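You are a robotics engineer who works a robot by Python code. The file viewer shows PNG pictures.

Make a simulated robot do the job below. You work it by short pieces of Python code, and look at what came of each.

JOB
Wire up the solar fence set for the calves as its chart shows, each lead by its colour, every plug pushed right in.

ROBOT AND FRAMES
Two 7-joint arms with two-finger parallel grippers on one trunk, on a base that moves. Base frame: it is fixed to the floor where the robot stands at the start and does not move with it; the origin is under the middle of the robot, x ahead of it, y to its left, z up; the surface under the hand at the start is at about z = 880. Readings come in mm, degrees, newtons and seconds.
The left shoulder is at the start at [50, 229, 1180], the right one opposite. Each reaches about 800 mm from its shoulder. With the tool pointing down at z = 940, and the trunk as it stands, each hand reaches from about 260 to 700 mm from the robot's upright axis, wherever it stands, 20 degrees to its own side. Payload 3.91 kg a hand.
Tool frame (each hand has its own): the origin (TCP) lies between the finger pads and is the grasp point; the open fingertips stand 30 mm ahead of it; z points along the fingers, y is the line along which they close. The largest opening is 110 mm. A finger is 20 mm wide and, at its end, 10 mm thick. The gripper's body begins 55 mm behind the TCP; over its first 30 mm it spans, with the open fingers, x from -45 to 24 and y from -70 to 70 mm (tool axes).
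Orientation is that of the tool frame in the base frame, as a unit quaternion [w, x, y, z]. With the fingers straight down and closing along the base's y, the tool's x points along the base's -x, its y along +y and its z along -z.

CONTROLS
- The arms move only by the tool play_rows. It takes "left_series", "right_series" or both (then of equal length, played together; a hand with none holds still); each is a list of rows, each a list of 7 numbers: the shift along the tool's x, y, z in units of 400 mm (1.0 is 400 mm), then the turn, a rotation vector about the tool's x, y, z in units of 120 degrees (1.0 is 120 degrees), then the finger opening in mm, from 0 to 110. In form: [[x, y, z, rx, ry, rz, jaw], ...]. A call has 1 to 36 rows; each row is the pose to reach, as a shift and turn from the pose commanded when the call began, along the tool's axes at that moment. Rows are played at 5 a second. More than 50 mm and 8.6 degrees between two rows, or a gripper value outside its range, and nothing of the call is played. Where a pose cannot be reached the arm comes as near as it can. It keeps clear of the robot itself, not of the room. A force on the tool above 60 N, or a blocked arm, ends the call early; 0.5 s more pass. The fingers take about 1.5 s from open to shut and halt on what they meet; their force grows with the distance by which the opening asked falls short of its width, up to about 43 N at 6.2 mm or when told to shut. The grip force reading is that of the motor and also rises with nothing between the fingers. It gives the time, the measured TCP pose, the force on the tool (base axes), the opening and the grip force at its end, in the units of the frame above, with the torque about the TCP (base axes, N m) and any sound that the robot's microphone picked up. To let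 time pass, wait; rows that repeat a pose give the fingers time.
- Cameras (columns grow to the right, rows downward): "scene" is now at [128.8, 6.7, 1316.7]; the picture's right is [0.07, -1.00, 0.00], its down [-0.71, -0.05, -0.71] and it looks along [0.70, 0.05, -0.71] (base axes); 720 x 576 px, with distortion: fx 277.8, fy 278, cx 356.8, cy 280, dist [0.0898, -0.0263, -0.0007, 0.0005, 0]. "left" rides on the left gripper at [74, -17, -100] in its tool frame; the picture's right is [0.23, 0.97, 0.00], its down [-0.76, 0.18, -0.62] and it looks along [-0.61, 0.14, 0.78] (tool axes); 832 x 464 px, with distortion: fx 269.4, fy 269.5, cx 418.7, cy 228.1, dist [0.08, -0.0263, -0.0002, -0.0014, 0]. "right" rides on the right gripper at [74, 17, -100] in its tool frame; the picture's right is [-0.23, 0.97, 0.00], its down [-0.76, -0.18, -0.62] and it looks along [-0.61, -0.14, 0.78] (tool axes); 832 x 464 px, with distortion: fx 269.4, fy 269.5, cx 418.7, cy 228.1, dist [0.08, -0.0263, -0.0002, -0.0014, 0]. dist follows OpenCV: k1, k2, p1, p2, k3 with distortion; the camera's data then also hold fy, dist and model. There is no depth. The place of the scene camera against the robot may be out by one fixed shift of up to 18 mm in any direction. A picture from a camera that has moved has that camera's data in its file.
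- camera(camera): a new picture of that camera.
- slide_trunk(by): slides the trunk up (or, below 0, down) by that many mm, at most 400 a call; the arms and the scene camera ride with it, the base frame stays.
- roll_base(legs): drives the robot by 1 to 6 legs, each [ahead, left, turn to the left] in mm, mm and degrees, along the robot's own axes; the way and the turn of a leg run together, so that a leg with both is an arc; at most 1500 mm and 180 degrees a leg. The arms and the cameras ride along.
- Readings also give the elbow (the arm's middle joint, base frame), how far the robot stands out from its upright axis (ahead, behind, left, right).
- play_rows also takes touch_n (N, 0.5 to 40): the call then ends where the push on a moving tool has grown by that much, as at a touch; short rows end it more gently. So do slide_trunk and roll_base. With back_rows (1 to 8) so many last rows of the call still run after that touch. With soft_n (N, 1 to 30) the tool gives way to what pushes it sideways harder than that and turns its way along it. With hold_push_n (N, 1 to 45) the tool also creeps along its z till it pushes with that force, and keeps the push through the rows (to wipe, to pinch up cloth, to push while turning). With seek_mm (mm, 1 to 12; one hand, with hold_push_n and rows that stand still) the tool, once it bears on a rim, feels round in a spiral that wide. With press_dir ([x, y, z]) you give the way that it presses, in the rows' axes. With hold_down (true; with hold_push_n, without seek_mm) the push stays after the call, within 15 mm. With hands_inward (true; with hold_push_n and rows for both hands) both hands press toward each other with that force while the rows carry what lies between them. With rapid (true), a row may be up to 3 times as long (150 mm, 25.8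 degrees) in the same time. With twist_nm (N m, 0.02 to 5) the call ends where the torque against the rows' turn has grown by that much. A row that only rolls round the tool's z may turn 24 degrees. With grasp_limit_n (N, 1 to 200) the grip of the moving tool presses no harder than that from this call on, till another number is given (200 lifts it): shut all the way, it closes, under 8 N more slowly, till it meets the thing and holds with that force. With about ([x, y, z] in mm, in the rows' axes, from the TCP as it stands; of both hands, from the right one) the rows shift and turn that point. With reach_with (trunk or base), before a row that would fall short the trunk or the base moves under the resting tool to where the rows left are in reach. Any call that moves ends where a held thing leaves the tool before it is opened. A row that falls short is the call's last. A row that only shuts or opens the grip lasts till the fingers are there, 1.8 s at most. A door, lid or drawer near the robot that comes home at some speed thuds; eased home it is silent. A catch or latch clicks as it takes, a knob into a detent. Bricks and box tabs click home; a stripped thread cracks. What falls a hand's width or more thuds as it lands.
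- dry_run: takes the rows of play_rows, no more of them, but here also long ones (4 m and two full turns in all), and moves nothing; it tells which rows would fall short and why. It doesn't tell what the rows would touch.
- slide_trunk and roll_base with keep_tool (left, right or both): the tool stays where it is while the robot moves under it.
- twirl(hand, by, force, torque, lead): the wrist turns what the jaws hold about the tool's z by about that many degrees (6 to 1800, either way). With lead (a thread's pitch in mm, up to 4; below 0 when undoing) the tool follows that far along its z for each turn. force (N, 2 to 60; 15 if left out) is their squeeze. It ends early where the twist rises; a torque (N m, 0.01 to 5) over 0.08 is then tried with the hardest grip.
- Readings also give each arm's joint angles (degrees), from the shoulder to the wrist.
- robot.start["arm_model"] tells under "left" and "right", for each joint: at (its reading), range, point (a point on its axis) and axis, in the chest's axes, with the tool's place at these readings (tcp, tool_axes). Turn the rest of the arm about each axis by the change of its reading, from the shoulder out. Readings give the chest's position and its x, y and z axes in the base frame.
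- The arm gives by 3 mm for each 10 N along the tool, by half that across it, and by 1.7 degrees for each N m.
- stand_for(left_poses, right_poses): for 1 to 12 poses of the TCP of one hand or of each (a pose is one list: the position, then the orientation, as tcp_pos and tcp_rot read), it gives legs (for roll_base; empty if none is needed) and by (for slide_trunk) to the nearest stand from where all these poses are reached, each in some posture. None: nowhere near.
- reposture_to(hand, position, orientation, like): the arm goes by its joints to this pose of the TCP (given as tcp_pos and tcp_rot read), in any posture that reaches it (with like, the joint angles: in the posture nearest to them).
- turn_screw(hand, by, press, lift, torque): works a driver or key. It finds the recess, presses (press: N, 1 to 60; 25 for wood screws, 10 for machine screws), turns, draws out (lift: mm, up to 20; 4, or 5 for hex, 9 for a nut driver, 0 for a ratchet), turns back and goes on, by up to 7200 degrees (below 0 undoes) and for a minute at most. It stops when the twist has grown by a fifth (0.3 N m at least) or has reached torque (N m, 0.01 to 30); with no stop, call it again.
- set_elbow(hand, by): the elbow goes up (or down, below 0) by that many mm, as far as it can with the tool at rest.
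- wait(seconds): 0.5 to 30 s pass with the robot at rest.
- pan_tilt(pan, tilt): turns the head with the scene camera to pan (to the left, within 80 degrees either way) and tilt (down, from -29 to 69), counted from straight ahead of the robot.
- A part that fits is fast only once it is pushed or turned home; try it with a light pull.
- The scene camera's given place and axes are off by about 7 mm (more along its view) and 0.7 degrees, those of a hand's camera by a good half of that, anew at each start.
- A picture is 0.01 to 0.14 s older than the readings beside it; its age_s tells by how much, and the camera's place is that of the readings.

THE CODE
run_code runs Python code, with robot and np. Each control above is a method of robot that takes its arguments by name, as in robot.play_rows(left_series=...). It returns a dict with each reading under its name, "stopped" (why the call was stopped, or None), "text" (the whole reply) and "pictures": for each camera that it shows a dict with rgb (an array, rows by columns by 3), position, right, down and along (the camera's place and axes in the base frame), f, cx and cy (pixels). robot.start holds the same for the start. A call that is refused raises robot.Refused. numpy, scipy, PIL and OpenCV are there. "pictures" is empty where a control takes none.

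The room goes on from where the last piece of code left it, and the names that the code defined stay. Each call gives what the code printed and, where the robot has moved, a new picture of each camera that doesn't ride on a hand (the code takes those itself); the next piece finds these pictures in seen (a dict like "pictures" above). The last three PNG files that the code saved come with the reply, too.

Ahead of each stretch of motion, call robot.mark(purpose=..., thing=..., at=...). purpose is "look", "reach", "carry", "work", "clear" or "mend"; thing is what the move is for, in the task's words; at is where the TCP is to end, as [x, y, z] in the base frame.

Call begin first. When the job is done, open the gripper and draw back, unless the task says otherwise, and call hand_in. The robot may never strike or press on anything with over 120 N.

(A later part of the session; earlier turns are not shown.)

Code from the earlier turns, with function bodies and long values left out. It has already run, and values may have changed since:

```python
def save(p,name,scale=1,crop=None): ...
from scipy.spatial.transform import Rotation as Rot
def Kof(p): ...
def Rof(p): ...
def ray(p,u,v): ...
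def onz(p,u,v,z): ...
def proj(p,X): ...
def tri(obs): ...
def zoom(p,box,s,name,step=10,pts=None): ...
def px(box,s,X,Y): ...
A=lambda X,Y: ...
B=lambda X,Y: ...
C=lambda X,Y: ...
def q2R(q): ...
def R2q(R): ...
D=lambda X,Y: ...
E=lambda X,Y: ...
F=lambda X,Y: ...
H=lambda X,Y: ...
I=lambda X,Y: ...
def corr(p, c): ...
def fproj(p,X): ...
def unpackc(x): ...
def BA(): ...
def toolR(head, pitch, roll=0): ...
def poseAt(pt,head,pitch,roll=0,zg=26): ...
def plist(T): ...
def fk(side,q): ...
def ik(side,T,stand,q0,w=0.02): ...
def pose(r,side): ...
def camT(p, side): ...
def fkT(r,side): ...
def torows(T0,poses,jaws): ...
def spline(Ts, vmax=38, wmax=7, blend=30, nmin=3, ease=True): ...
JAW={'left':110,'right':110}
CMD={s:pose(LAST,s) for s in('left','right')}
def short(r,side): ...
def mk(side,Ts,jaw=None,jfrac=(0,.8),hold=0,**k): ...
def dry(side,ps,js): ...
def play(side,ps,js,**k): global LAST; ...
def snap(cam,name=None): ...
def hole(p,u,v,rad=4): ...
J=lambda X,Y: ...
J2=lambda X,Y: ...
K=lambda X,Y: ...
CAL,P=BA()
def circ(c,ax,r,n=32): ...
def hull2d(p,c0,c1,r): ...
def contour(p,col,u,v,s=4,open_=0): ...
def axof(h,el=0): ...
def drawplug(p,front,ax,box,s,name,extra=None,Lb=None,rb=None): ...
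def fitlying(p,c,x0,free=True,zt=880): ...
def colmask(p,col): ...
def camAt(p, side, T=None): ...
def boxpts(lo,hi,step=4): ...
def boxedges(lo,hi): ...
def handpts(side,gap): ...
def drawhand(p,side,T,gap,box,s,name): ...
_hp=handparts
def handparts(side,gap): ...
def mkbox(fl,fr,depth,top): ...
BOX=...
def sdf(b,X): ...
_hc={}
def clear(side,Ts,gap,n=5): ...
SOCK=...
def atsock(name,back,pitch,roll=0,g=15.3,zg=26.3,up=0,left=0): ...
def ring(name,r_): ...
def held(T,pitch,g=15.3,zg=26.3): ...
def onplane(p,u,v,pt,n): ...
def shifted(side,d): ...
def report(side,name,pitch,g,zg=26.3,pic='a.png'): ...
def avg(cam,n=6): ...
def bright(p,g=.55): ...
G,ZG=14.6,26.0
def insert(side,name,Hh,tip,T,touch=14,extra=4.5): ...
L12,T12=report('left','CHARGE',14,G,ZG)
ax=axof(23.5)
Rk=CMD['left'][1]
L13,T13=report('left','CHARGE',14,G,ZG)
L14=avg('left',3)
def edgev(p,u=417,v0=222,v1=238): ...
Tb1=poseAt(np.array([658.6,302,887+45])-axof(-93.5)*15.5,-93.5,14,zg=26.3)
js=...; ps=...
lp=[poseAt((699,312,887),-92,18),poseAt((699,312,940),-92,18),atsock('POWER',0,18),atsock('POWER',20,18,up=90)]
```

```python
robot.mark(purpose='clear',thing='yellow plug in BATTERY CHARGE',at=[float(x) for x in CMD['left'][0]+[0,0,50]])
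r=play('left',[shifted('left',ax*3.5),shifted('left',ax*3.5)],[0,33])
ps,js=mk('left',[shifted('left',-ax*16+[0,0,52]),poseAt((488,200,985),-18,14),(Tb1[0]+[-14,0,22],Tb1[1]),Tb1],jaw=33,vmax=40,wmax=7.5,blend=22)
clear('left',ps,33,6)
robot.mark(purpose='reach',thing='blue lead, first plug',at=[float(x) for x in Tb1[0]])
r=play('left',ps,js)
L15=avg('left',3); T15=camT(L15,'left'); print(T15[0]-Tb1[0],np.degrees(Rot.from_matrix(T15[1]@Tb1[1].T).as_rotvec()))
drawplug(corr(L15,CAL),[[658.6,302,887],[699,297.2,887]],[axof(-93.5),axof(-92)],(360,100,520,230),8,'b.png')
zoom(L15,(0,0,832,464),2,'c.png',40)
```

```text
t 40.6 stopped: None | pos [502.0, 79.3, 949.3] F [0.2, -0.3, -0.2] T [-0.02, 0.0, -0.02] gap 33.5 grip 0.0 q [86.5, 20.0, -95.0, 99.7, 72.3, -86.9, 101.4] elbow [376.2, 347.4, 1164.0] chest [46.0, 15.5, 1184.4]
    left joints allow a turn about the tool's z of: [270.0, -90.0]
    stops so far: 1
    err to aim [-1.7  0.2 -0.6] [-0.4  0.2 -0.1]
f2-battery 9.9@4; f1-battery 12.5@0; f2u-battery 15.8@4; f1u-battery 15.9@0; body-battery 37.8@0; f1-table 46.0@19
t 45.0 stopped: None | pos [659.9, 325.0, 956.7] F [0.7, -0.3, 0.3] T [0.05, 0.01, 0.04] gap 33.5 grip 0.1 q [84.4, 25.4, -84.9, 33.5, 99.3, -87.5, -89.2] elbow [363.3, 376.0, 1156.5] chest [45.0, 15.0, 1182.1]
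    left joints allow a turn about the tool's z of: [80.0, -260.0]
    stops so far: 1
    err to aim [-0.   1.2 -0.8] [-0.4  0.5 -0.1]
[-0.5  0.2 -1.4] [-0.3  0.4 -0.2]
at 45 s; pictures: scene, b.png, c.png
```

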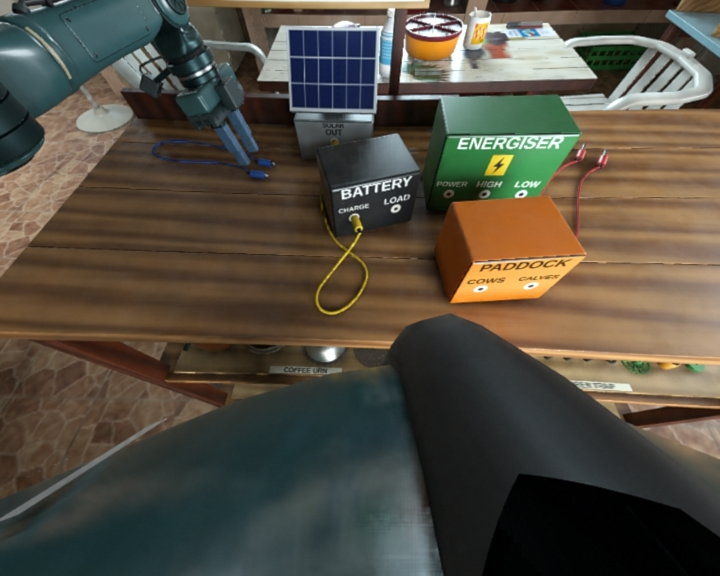

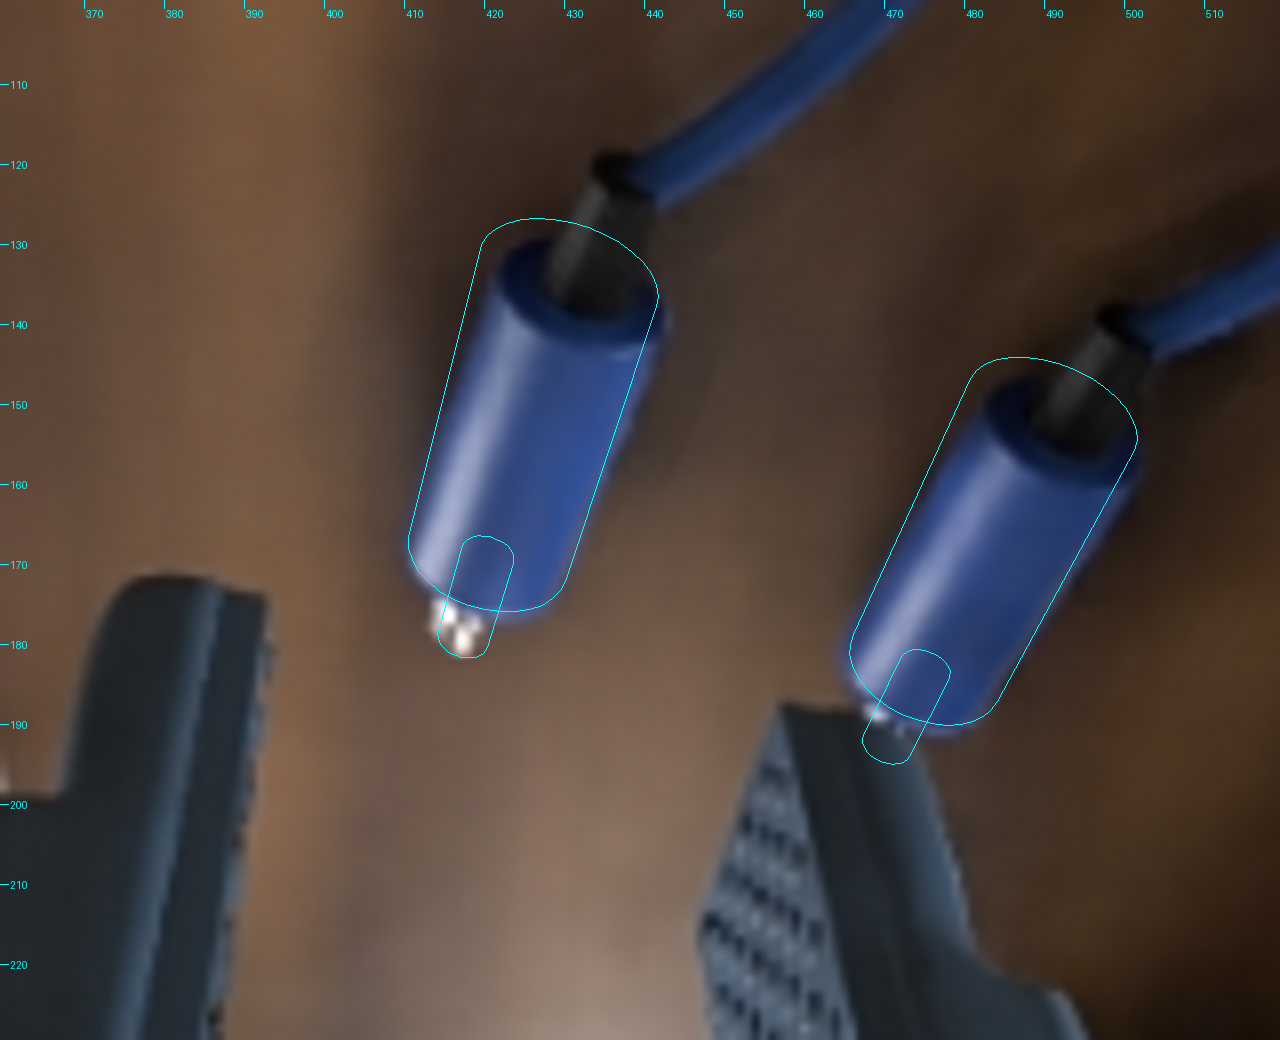

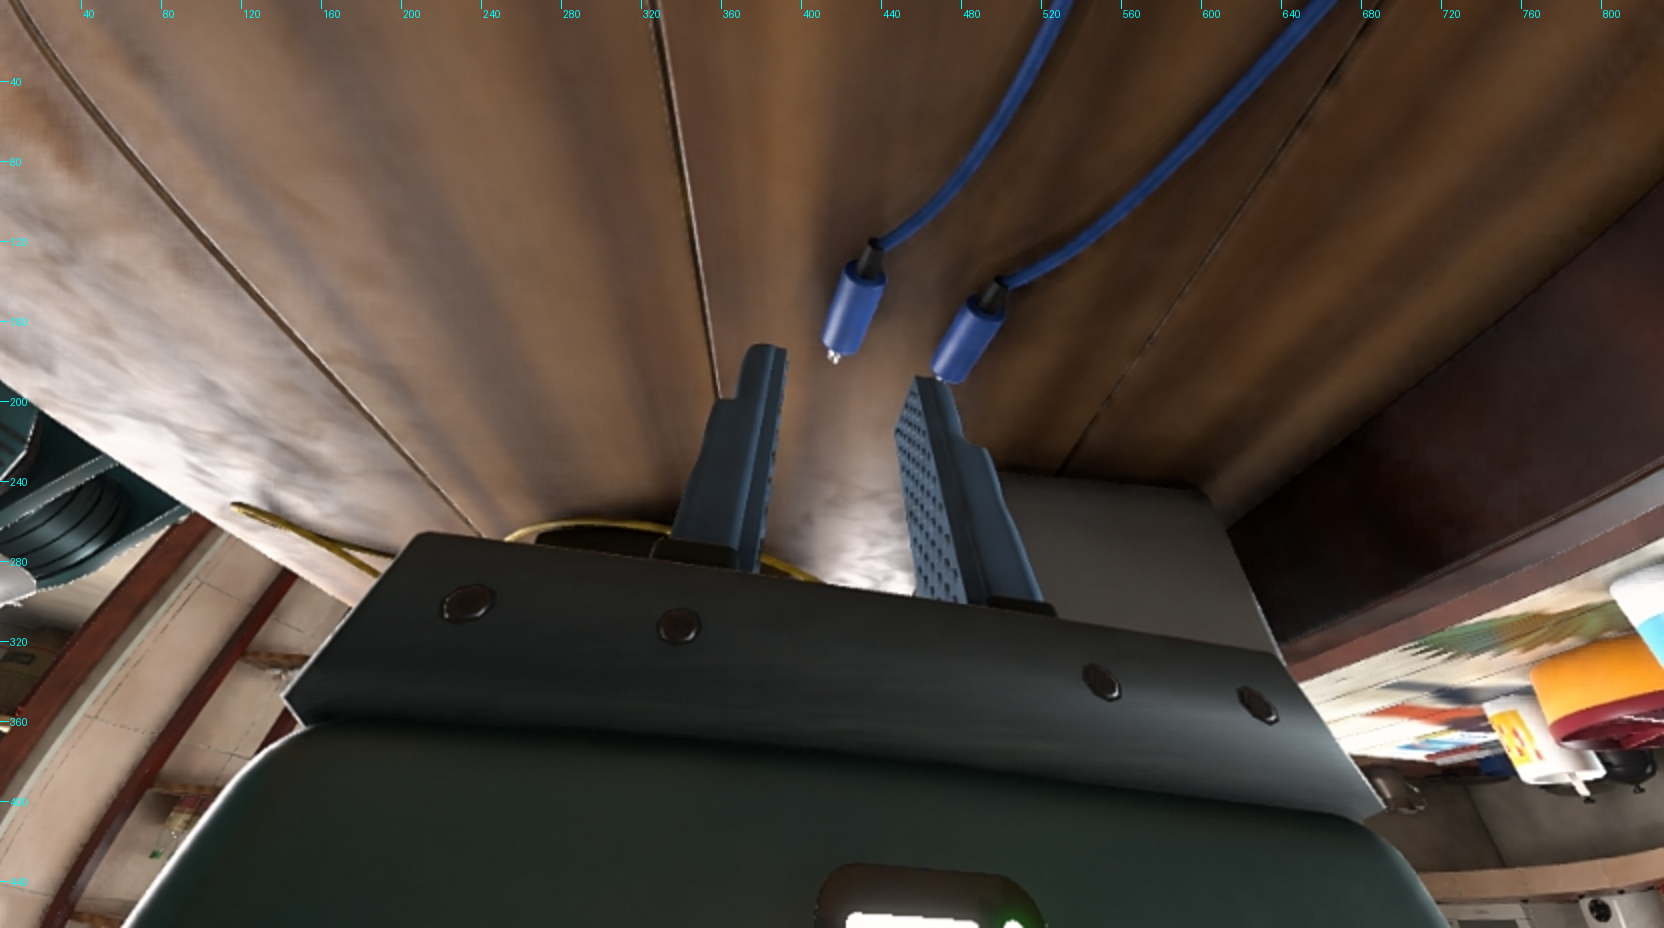

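```python
_cm=colmask
def colmask(p,col):
    a=p['rgb'].astype(float); r_,g,b=a[...,0],a[...,1],a[...,2]
    if col=='blue': return b-r_-12
    return _cm(p,col)
LB=26.5
S7=snap('scene'); drawhand(corr(S7,CAL),'left',T15,33.5,(130,40,290,190),7,'c.png')
l15=corr(L15,CAL)
x,e=fitlying(l15,contour(L15,'blue',427,155,open_=9),[658.6,301.5,-95],free=False); print('b1',x,e)
xb2,e=fitlying(l15,contour(L15,'blue',483,170,open_=9),[699,296.5,-93],free=False); print('b2',xb2,e)
drawplug(l15,[[q[0],q[1],887] for q in (x,xb2)],[axof(q[2]) for q in (x,xb2)],(390,110,520,210),8,'a.png')
CMD['left']=T15
def descend(side,x,pitch,zg,g=16,roll=0,first=4):
    Tg=poseAt(np.array([x[0],x[1],887.])-axof(x[2])*g,x[2],pitch,roll,zg=zg)
    robot.mark(purpose='reach',thing=THING,at=[float(a) for a in Tg[0]])
    ps,js=mk(side,[(Tg[0]+[0,0,first],Tg[1])],vmax=22); r=play(side,ps,js)
    ps=[(Tg[0]+[0,0,first-1.5*i],Tg[1]) for i in range(1,9)]
    r=play(side,ps,[JAW[side]]*len(ps),touch_n=2.5)
    p=avg(side,3); T=camT(p,side); print(T[0]-Tg[0], 'lowest corner',(T[0]+T[1]@[10,0,30])[2],(pose(r,side)[0]+T[1]@[10,0,30])[2])
    CMD[side]=(T[0],Tg[1])
    return p,T
THING='blue lead, first plug'
L16,T16=descend('left',x,14,26.0,g=16.5)
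x9,e=fitlying(corr(L16,CAL),contour(L16,'blue',422,205,open_=12),x,free=False); print(x9,e)
gp=T16[0]+T16[1]@[0,0,26.]; d=np.array([x9[0],x9[1],887])-gp
print('front ahead of finger centre',d@axof(x[2]),'left',d@axof(x[2]+90),'up',d[2])
drawplug(corr(L16,CAL),[x9[0],x9[1],887],axof(x9[2]),(360,150,480,260),9,'b.png')
```

```text
b1 [658.3 300.7 -97.1] 0.3482276959840078
b2 [697.9 294.  -97.3] 0.3642310512221911
t 46.2 stopped: None | pos [661.0, 321.7, 917.3] F [0.7, -0.5, 0.6] T [-0.02, -0.01, 0.04] gap 33.5 grip 0.0 q [81.0, 21.9, -84.4, 27.1, 97.9, -85.0, -96.2] elbow [369.5, 360.4, 1137.4] chest [45.0, 15.1, 1182.1]
    left joints allow a turn about the tool's z of: [70.0, -270.0]
    stops so far: 1
    err to aim [-0.1 -1.6  1.1] [0.4 0.  0.2]
t 47.7 stopped: stopped in row 5 (left hand): the force on the tool changed by as much as was asked; the commanded pose now lies on the row's line, as far along as the tool got | pos [662.3, 322.8, 911.1] F [0.5, 0.3, 0.4] T [-0.02, 0.02, 0.0] gap 33.5 grip 0.0 q [80.5, 21.1, -84.2, 25.5, 97.7, -84.6, -97.1] elbow [368.8, 354.1, 1133.6] chest [44.9, 15.1, 1182.0]
    left joints allow a turn about the tool's z of: [70.0, -270.0]
    stops so far: 1
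    stopped in row 5 (left hand): the force on the tool changed by as much as was asked; the commanded pose now lies on the row's line, as far along as the tool got
    err to aim [ 1.2 -0.5  6.9] [0.4 0.  0.2]
[ 1.3 -0.6 -0.9] lowest corner 879.8583007579696 879.5871208195587
[658.5 300.7 -97.3] 0.21293309232816782
front ahead of finger centre 16.201099497513407 left -1.1453540710442343 up 0.8935781842274082
at 48 s; pictures: scene, c.png, a.png, b.png
```

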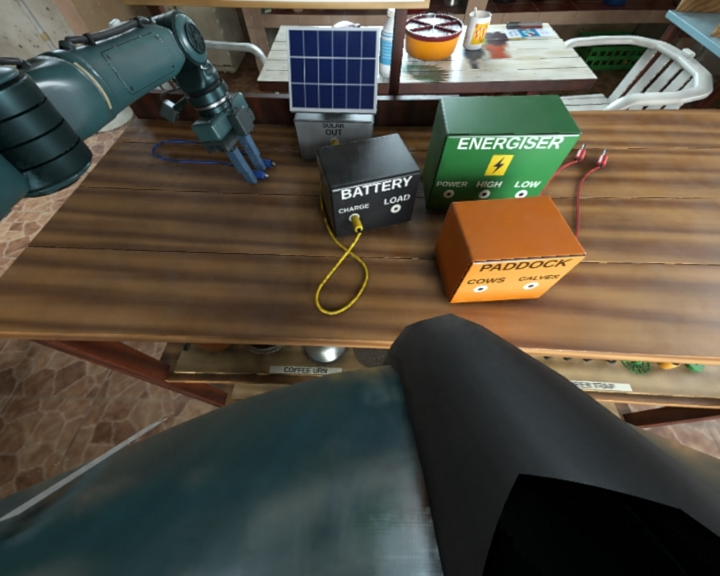

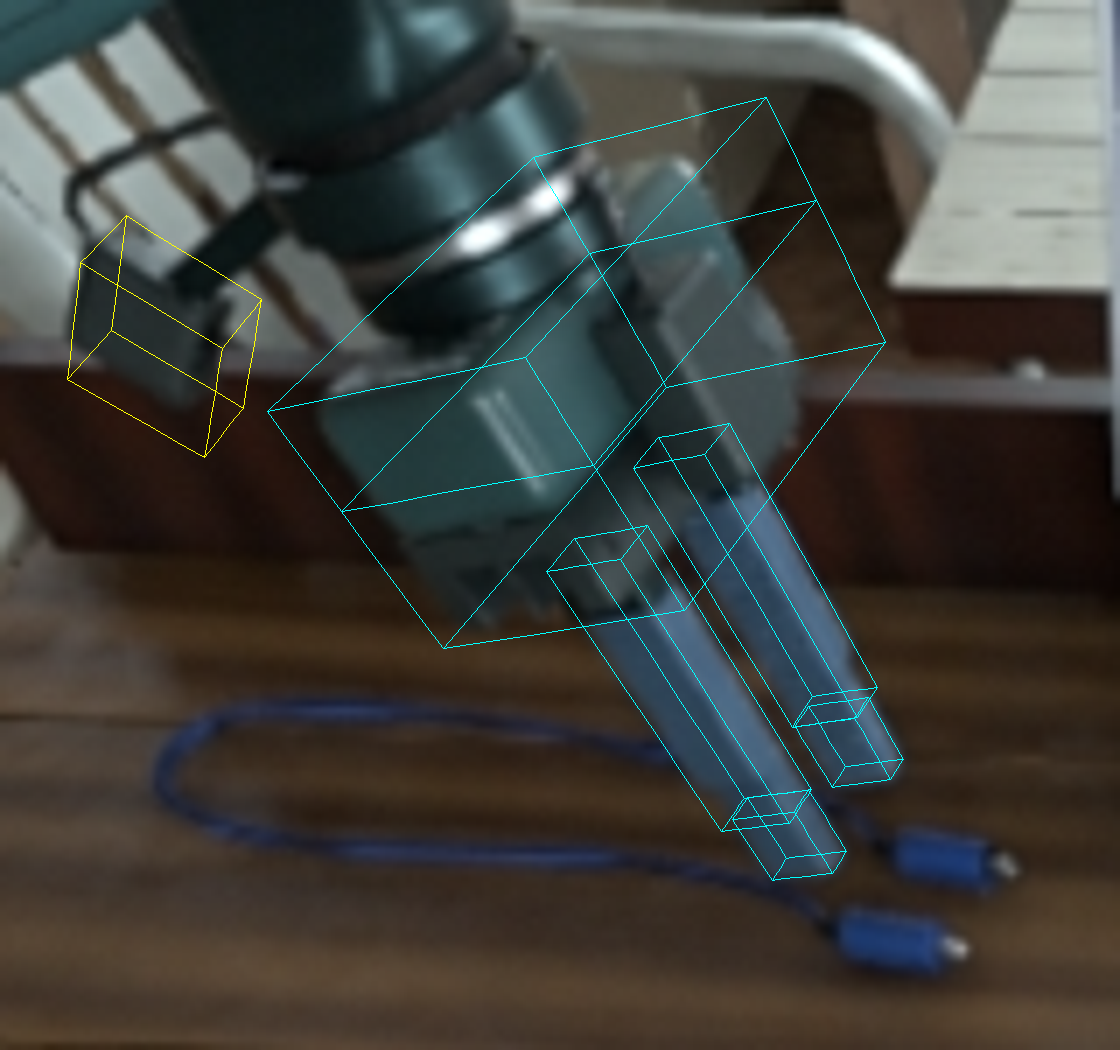

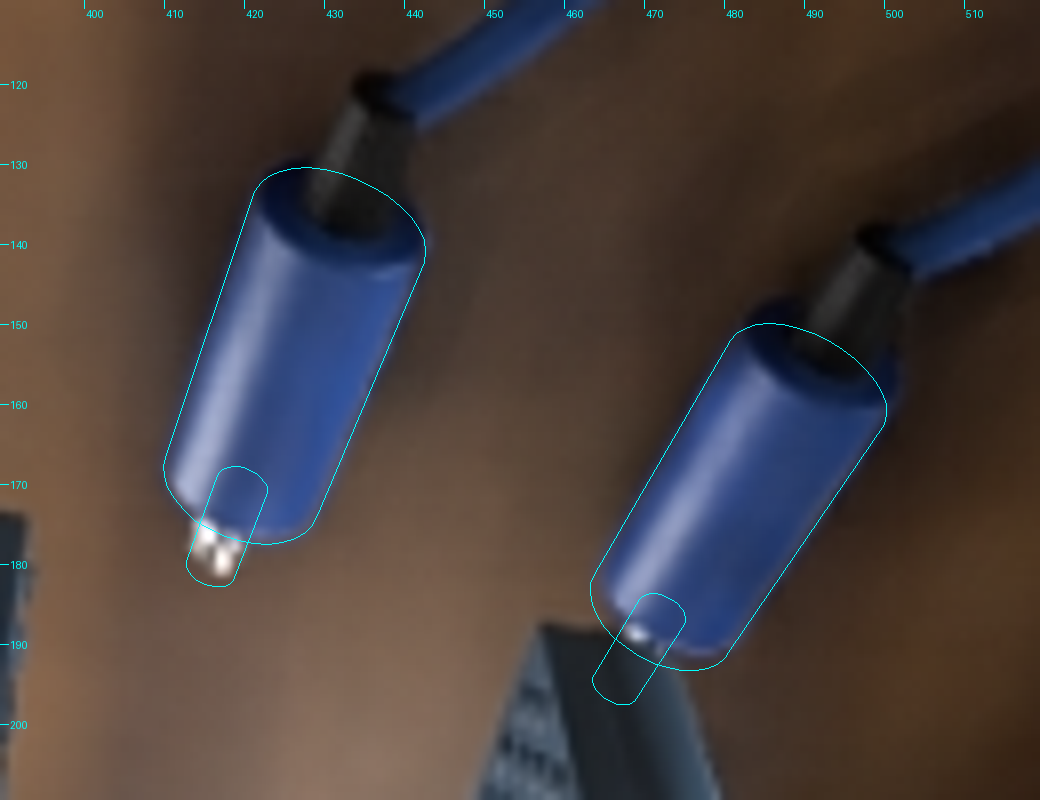

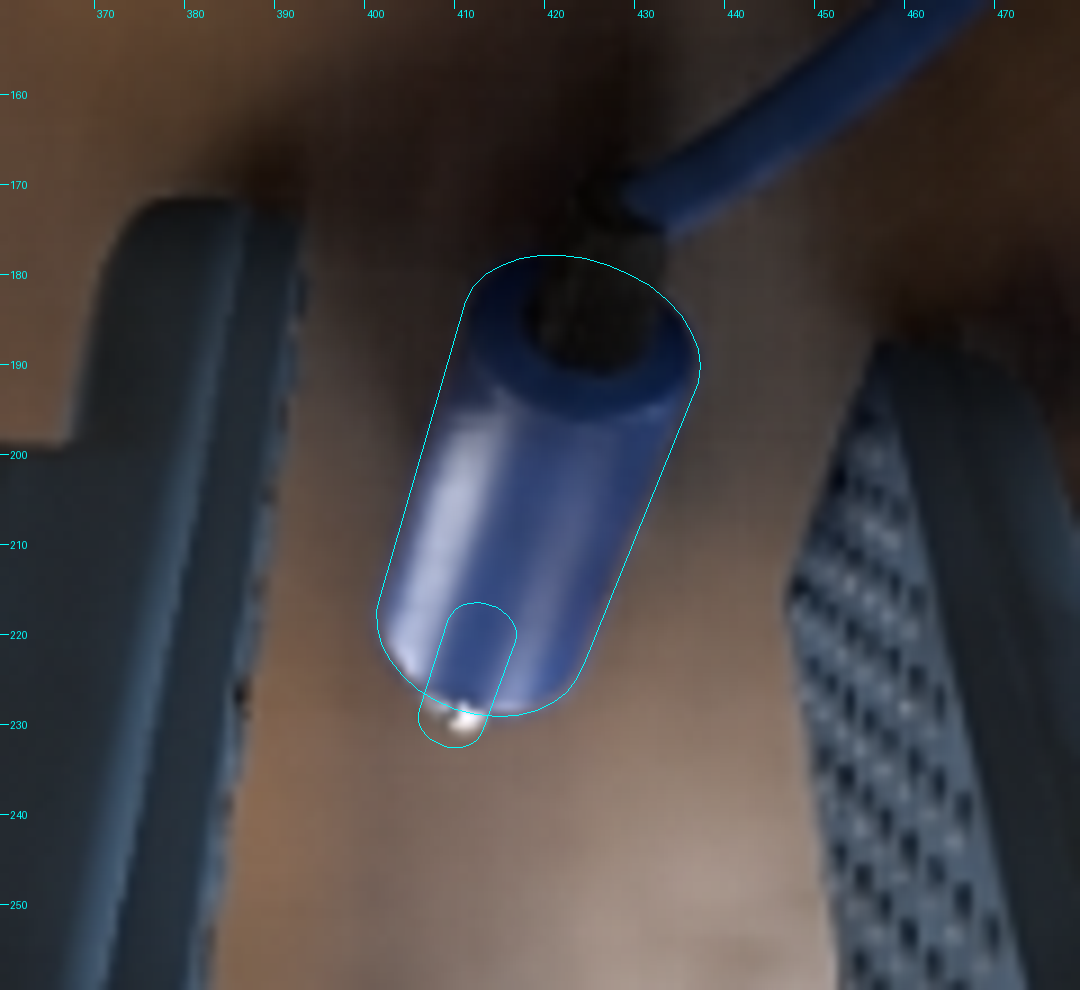

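```python
def handparts(side,gap):
    d=_hp(side,gap); d['body']=(([-25,-61,-105],[24,61,-55]),None); d['bump']=(([-45,-25,-105],[-24,25,-55]),None); del d['upper']; return d
_hc.clear()
h=x9[2]
Tn=shifted('left',-axof(h+90)*1.0+[0,0,0.6])
robot.mark(purpose='reach',thing=THING,at=[float(a) for a in Tn[0]])
r=play('left',[Tn,Tn],[24,0])
L17=avg('left',3)
G,ZG=16.2,25.7
f4,a4=held((np.zeros(3),np.eye(3)),14,G,ZG)
drawplug(camAt(L17,'left'),f4,a4,(380,155,470,245),12,'a.png')
SOCK['LOAD']=(np.array([552.4,18.4,924.6]),23.3)
Tpre=atsock('LOAD',20,14,0,g=G,zg=ZG,left=-4)
ps,js=mk('left',[shifted('left',[-8,0,60]),poseAt((500,235,975),-40,14),poseAt((455,110,985),5,14),atsock('LOAD',42,14,0,up=35,left=-2),Tpre],jaw=0,vmax=34,wmax=7.5,blend=28)
clear('left',ps,13,8); dry('left',ps,js)
```

```text
t 48.4 stopped: None | pos [661.8, 324.5, 912.3] F [0.0, 0.6, -0.6] T [0.02, 0.01, -0.01] gap 12.7 grip 42.5 q [80.4, 21.8, -84.1, 26.9, 97.6, -84.6, -96.4] elbow [365.1, 359.4, 1135.6] chest [44.9, 15.0, 1182.1]
    left joints allow a turn about the tool's z of: [70.0, -270.0]
    stops so far: 1
    err to aim [0.4 1.6 0.3] [ 0.3 -0.   0.2]
body-paddock 8.6@22; f1-table 11.8@0; f2-table 11.8@0; f2u-paddock 25.5@21; cam-paddock 28.5@22; f1u-table 29.1@0; f2u-table 29.1@0; f1-battery 30.4@22
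23 rows; every row is in reach
at 48 s; pictures: scene, a.png
```

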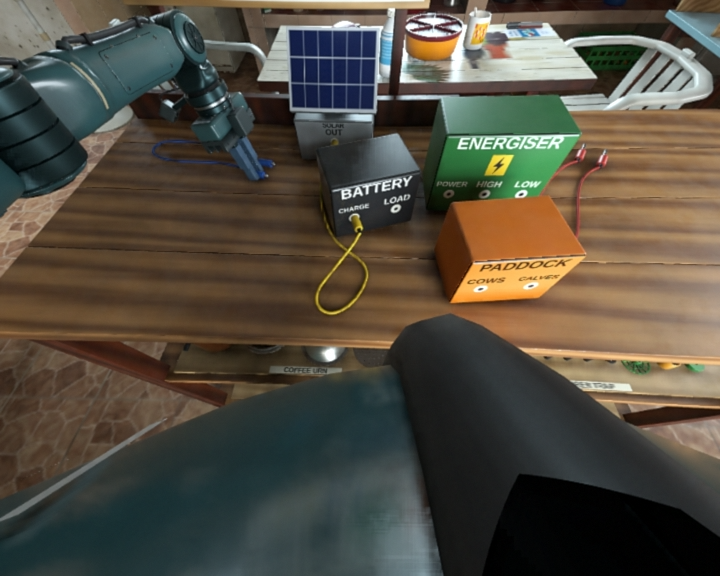

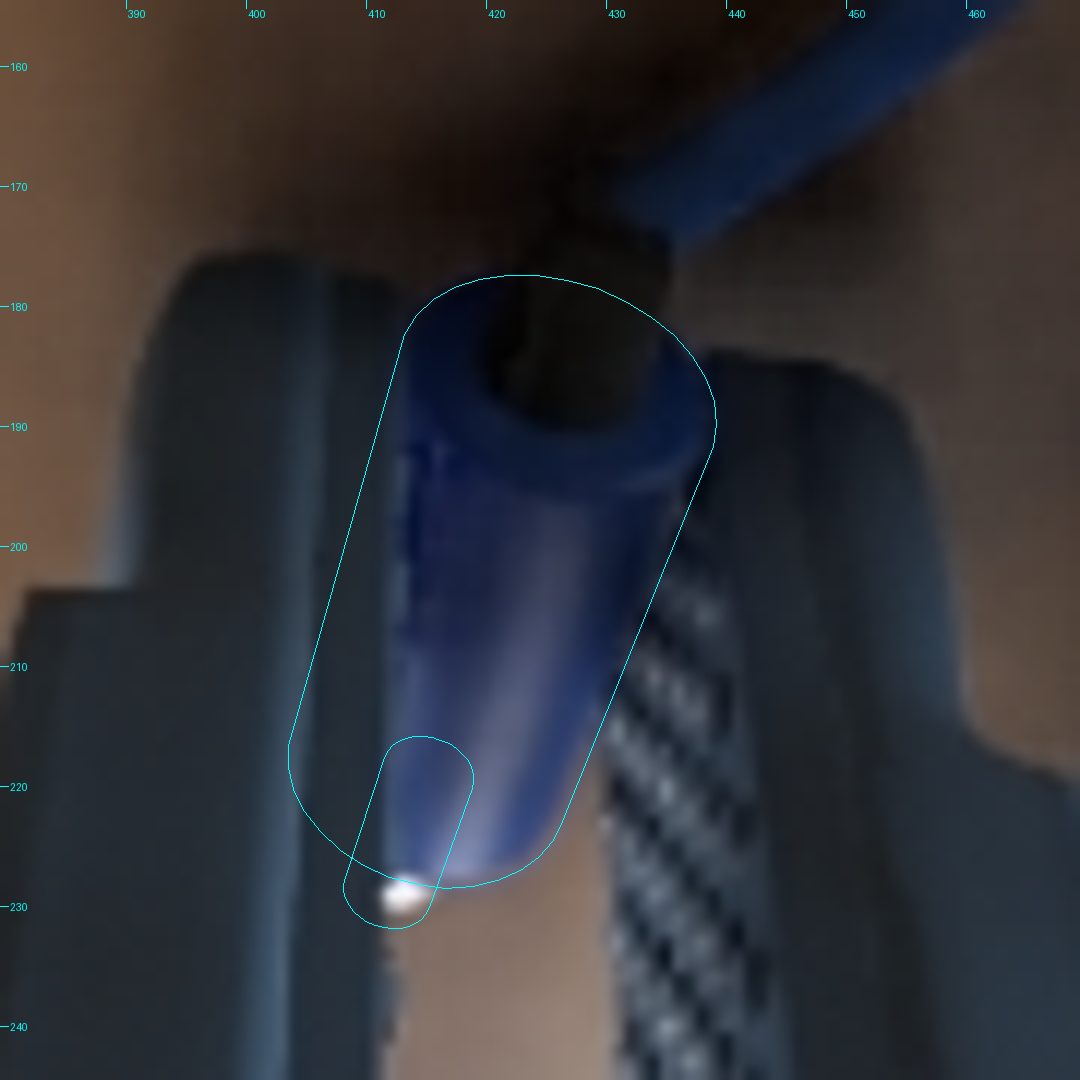

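```python
Tpre=atsock('LOAD',20,14,-6,g=G,zg=ZG,left=-4)
ps,js=mk('left',[shifted('left',[-8,0,60]),poseAt((500,235,975),-40,14),poseAt((458,110,985),5,14,-4),atsock('LOAD',38,14,-6,up=35,left=2),Tpre],jaw=0,vmax=34,wmax=7.5,blend=28)
clear('left',ps,13,5); clear('left',[atsock('LOAD',0,14,-6,g=G,zg=ZG)],33,8)
robot.mark(purpose='carry',thing='blue lead, first plug to BATTERY LOAD',at=[float(a) for a in Tpre[0]])
r=play('left',ps,js)
L18=avg('left',3); T18=camT(L18,'left'); print(T18[0]-Tpre[0])
f,a=held(T18,14,G,ZG)
drawplug(corr(L18,CAL),f,a,(370,160,470,270),11,'a.png',extra=[ring('LOAD',3),ring('LOAD',9)])
zoom(L18,(0,0,832,464),2,'b.png',40,fproj(corr(L18,CAL),np.array([P[k] for k in ('LOAD','bat_fbl','bat_fbr','POWER','HIGH','en_fbl','pad_btl')])))
```

```text
f1-table 11.7@0; f2-table 11.7@0; body-paddock 13.7@22; bump-battery 28.3@22; f1u-table 28.9@0
f1-battery 10.4@0; f2-battery 10.5@0; f1u-battery 13.7@0; f2u-battery 13.9@0; body-paddock 19.7@0; bump-battery 21.3@0; body-battery 21.5@0; f1-table 35.3@0
t 53.6 stopped: None | pos [513.2, 1.3, 947.5] F [-0.8, -0.1, -0.1] T [-0.02, 0.05, -0.02] gap 12.7 grip 43.3 q [81.3, 8.9, -90.4, 90.9, 66.2, -85.9, 104.0] elbow [385.1, 290.4, 1141.7] chest [44.3, 14.7, 1190.1]
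    left joints allow a turn about the tool's z of: [280.0, -100.0]
    stops so far: 1
    err to aim [-0.8  1.  -1.9] [ 0.2 -0.2  0.1]
[-0.   1.7 -1.6]
at 54 s; pictures: scene, a.png, b.png
```

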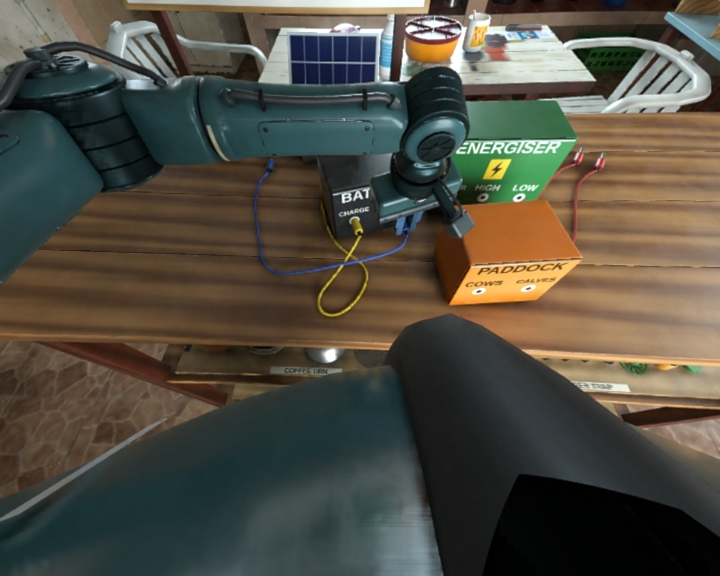

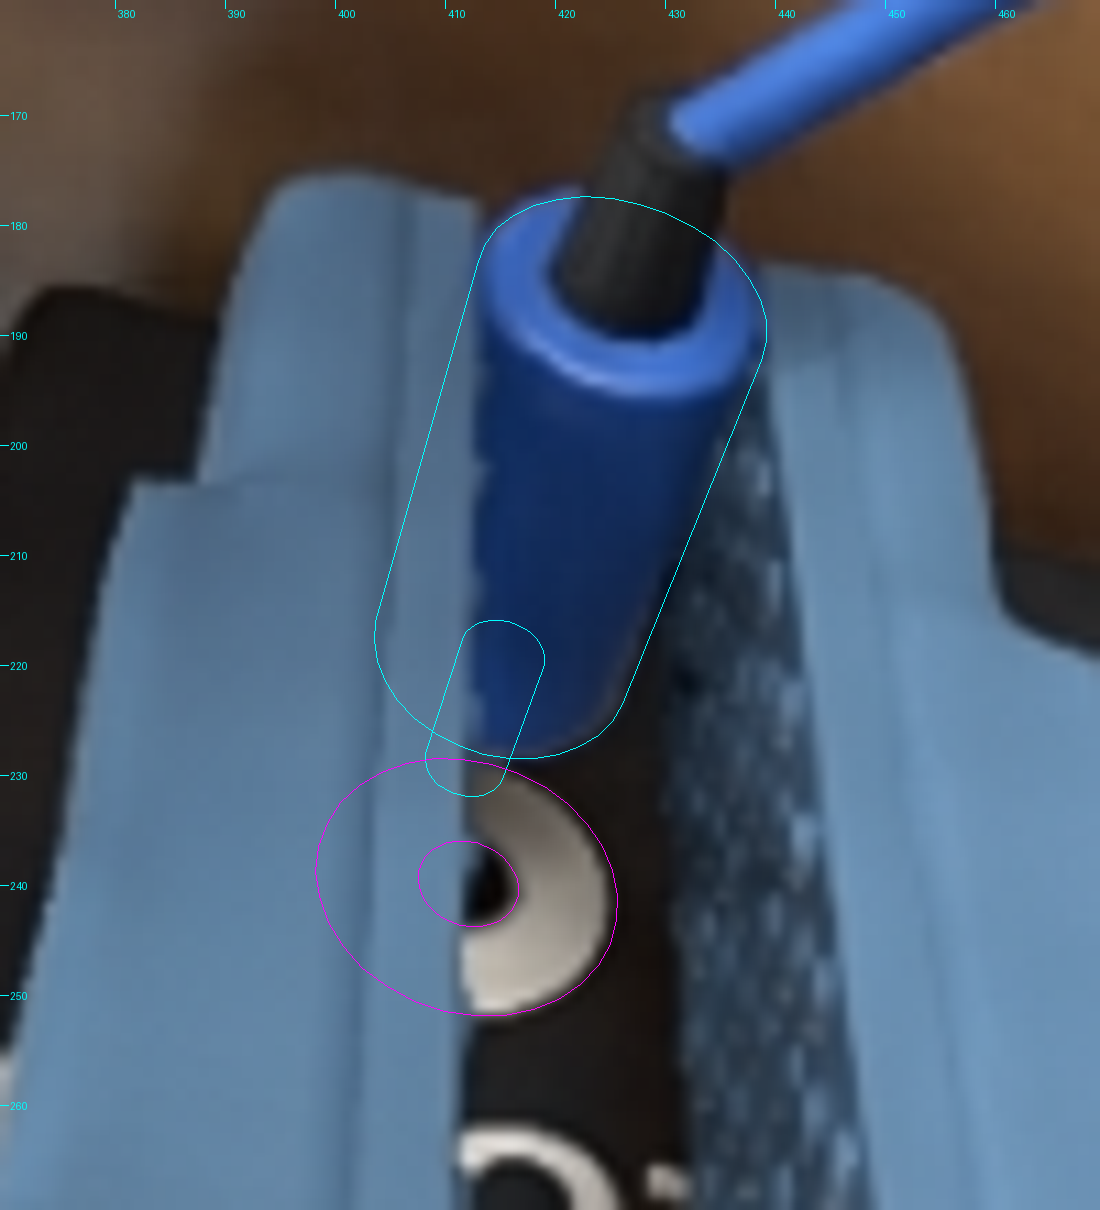

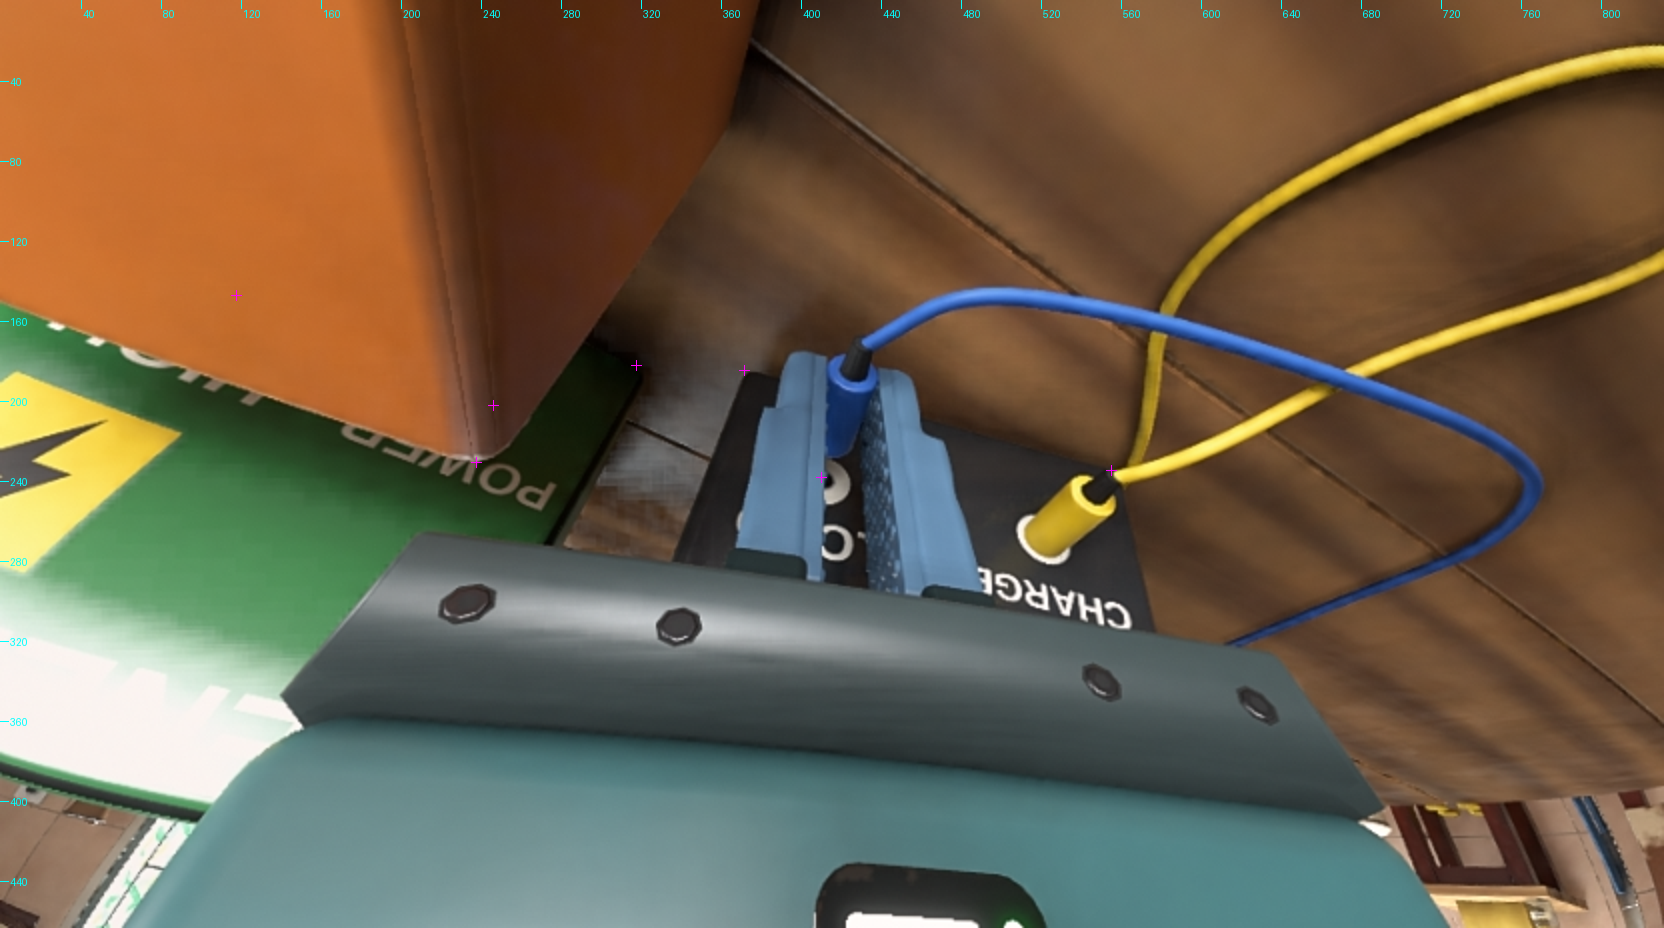

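```python
l18=corr(L18,CAL); hu=fproj(l18,SOCK['LOAD'][0])[0]+[-0.6,0.2]
Hh=(onplane(l18,*hu,SOCK['LOAD'][0],axof(23.3))+onz(l18,*hu,924.6))/2; print(Hh)
r=insert('left','LOAD',Hh,f+a*10,T18,touch=14,extra=12)
L19,T19=report('left','LOAD',14,G,ZG); edgev(avg('left',3))
```

```text
[552.7  18.2 924.7]
along 9.389280520197696 lat [-0.8  1.9  1.5]
t 57.5 stopped: stopped in row 17 (left hand): the force on the tool changed by as much as was asked; the commanded pose now lies on the row's line, as far along as the tool got | pos [529.7, 10.4, 950.4] F [-3.8, 0.2, 1.9] T [0.02, 0.02, 0.05] gap 12.7 grip 43.1 q [81.3, 9.7, -89.4, 87.9, 66.9, -85.3, 99.9] elbow [385.8, 293.6, 1145.3] chest [43.9, 14.7, 1190.1]
    left joints allow a turn about the tool's z of: [270.0, -120.0]
    heard: snap
    stops so far: 1
    stopped in row 17 (left hand): the force on the tool changed by as much as was asked; the commanded pose now lies on the row's line, as far along as the tool got
    err to aim [-11.4  -3.8  -0.5] [ 0.1  0.2 -0.2]
body front to face: cam -0.5, tcp 1.9 left -1.7 up 0.8 push 3.4
222:21,40,78 223:24,42,81 224:26,44,82 225:28,45,83 226:27,42,76 227:33,43,69 228:106,110,121 229:156,155,155 230:159,157,152 231:109,108,104 232:28,28,28 233:20,21,24 234:24,26,28 235:25,26,30 236:26,28,31 237:27,29,32
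at 58 s; pictures: scene, a.png
```

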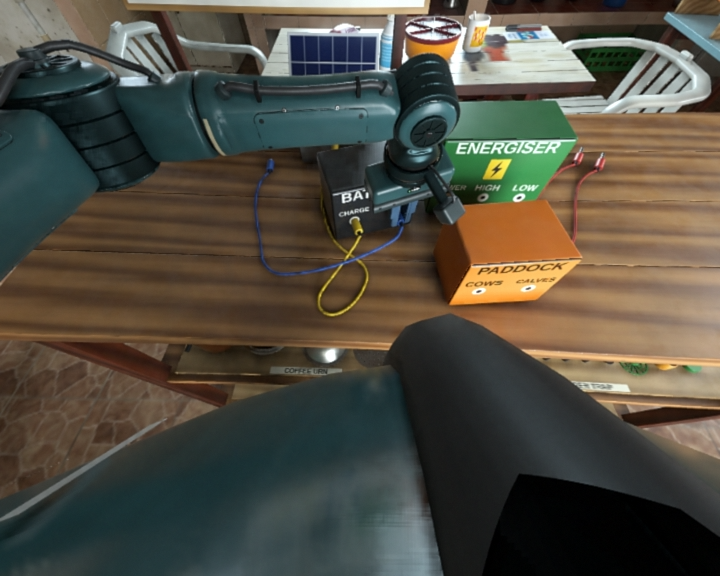

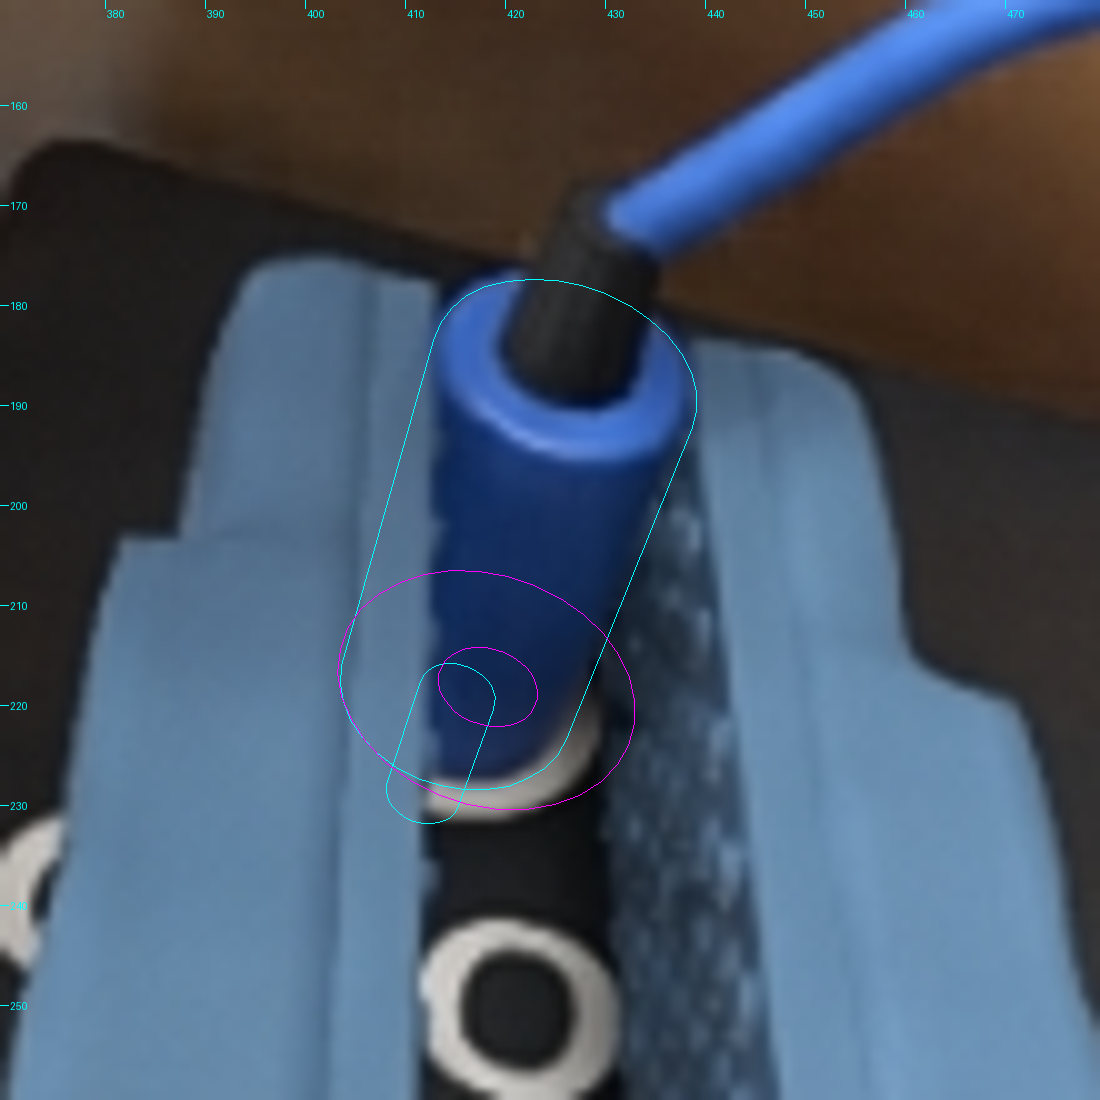

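```python
ax=axof(23.3)
robot.mark(purpose='work',thing='blue plug in BATTERY LOAD, light pull',at=[float(x) for x in T19[0]])
r=play('left',[shifted('left',-ax*t) for t in (2,3.5,3.5,3.5)],[0]*4)
edgev(avg('left',3))
S8=avg('scene',4); s8=corr(S8,CAL)
zoom(bright(S8,.75),(240,140,300,200),14,'a.png',5)
```

```text
t 58.4 stopped: None | pos [529.4, 10.4, 950.1] F [4.5, -0.7, 0.2] T [-0.05, -0.03, -0.02] gap 12.7 grip 43.5 q [81.3, 9.8, -89.6, 88.8, 66.1, -85.2, 100.6] elbow [385.8, 295.0, 1141.2] chest [44.7, 14.7, 1190.1]
    left_mean force: [3.51, -0.19, -0.5]
    right_mean force: [0.18, -0.04, 0.09]
    left joints allow a turn about the tool's z of: [270.0, -120.0]
    stops so far: 1
    err to aim [ 2.9  1.4 -0.3] [ 0.  -0.5 -0.1]
222:21,41,81 223:24,43,82 224:27,45,84 225:29,46,84 226:28,43,77 227:34,44,70 228:108,111,123 229:156,154,154 230:158,155,151 231:112,111,107 232:31,31,31 233:21,22,24 234:24,25,28 235:25,26,29 236:26,28,31 237:26,28,31
at 58 s; pictures: scene, a.png
```

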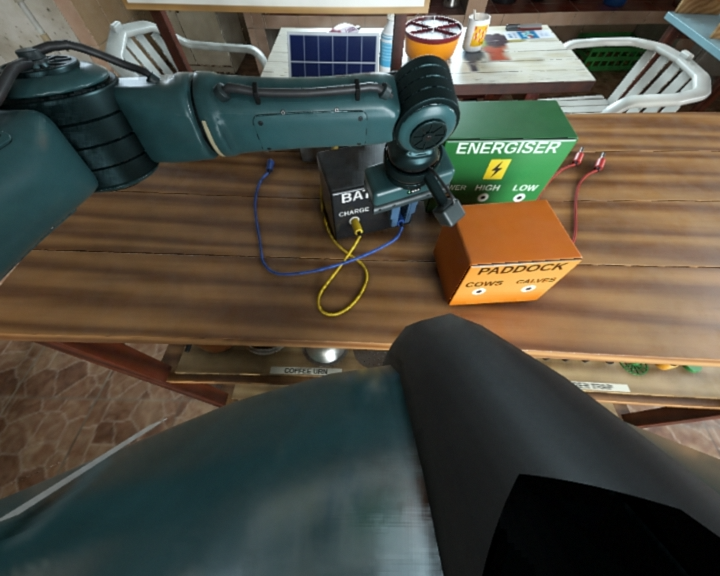

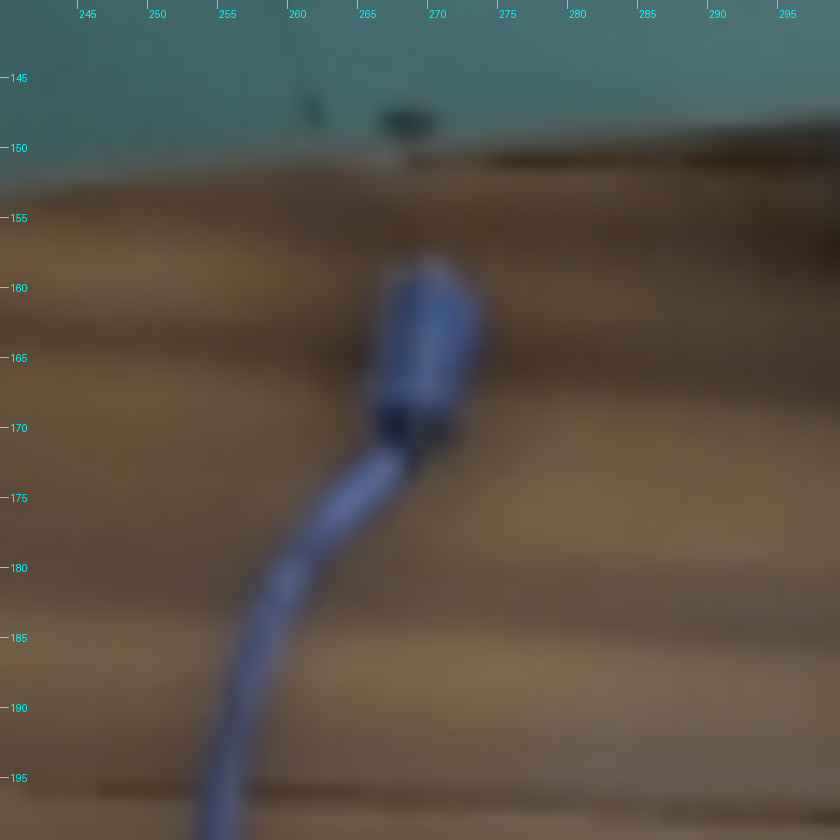

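```python
fb=onz(s8,270.3,161.3,887); rb_=onz(s8,268.7,169.3,887); hb=np.degrees(np.arctan2(*(fb-rb_)[[1,0]])); print(fb,rb_,hb,np.linalg.norm(fb-rb_))
SOCK['POWER']=(np.array([599.0,-73.4,924.6]),4.5)
BOX['energiser']=mkbox((597.5,-44),(612,-229),111,1028.5)
for pitch in (14,17,20,23):
    zg=30-(6.5-10*np.sin(np.radians(pitch)))/np.cos(np.radians(pitch))
    print('pitch',pitch,'zg %.1f'%zg)
    for b in (17,0): clear('left',[atsock('POWER',b,pitch,0,g=17,zg=zg)],14,5)
```

```text
[713.8 303.5 887. ] [686.5 299.3 887. ] 8.701449449124864 27.63713936148823
pitch 14 zg 25.8
body-paddock 10.1@0; bump-energiser 10.7@0; body-battery 22.1@0; f1-energiser 24.1@0; f2-energiser 24.1@0
bump-energiser -6.3@0; f1-energiser 7.1@0; f2-energiser 7.1@0; f1u-energiser 10.5@0; f2u-energiser 10.5@0
pitch 17 zg 26.3
body-paddock 6.9@0; bump-energiser 15.5@0; f2u-paddock 20.5@0; cam-paddock 21.8@0; f1u-paddock 23.8@0
bump-energiser -1.5@0; f1-energiser 7.1@0; f2-energiser 7.1@0; f2u-energiser 11.4@0; f1u-energiser 11.5@0
pitch 20 zg 26.7
body-paddock 4.7@0; cam-paddock 16.0@0; f2u-paddock 16.5@0; f1u-paddock 19.7@0; bump-energiser 20.5@0
bump-energiser 3.5@0; f1-energiser 7.3@0; f2-energiser 7.3@0; f1u-energiser 12.5@0; f2u-energiser 12.5@0
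pitch 23 zg 27.2
body-paddock 2.4@0; cam-paddock 9.9@0; f2u-paddock 12.5@0; f1u-paddock 15.6@0; f1-energiser 24.5@0
f1-energiser 7.5@0; f2-energiser 7.5@0; bump-energiser 8.5@0; cam-paddock 9.9@0; body-paddock 11.1@0
at 58 s; pictures: none, as the robot has not moved
```

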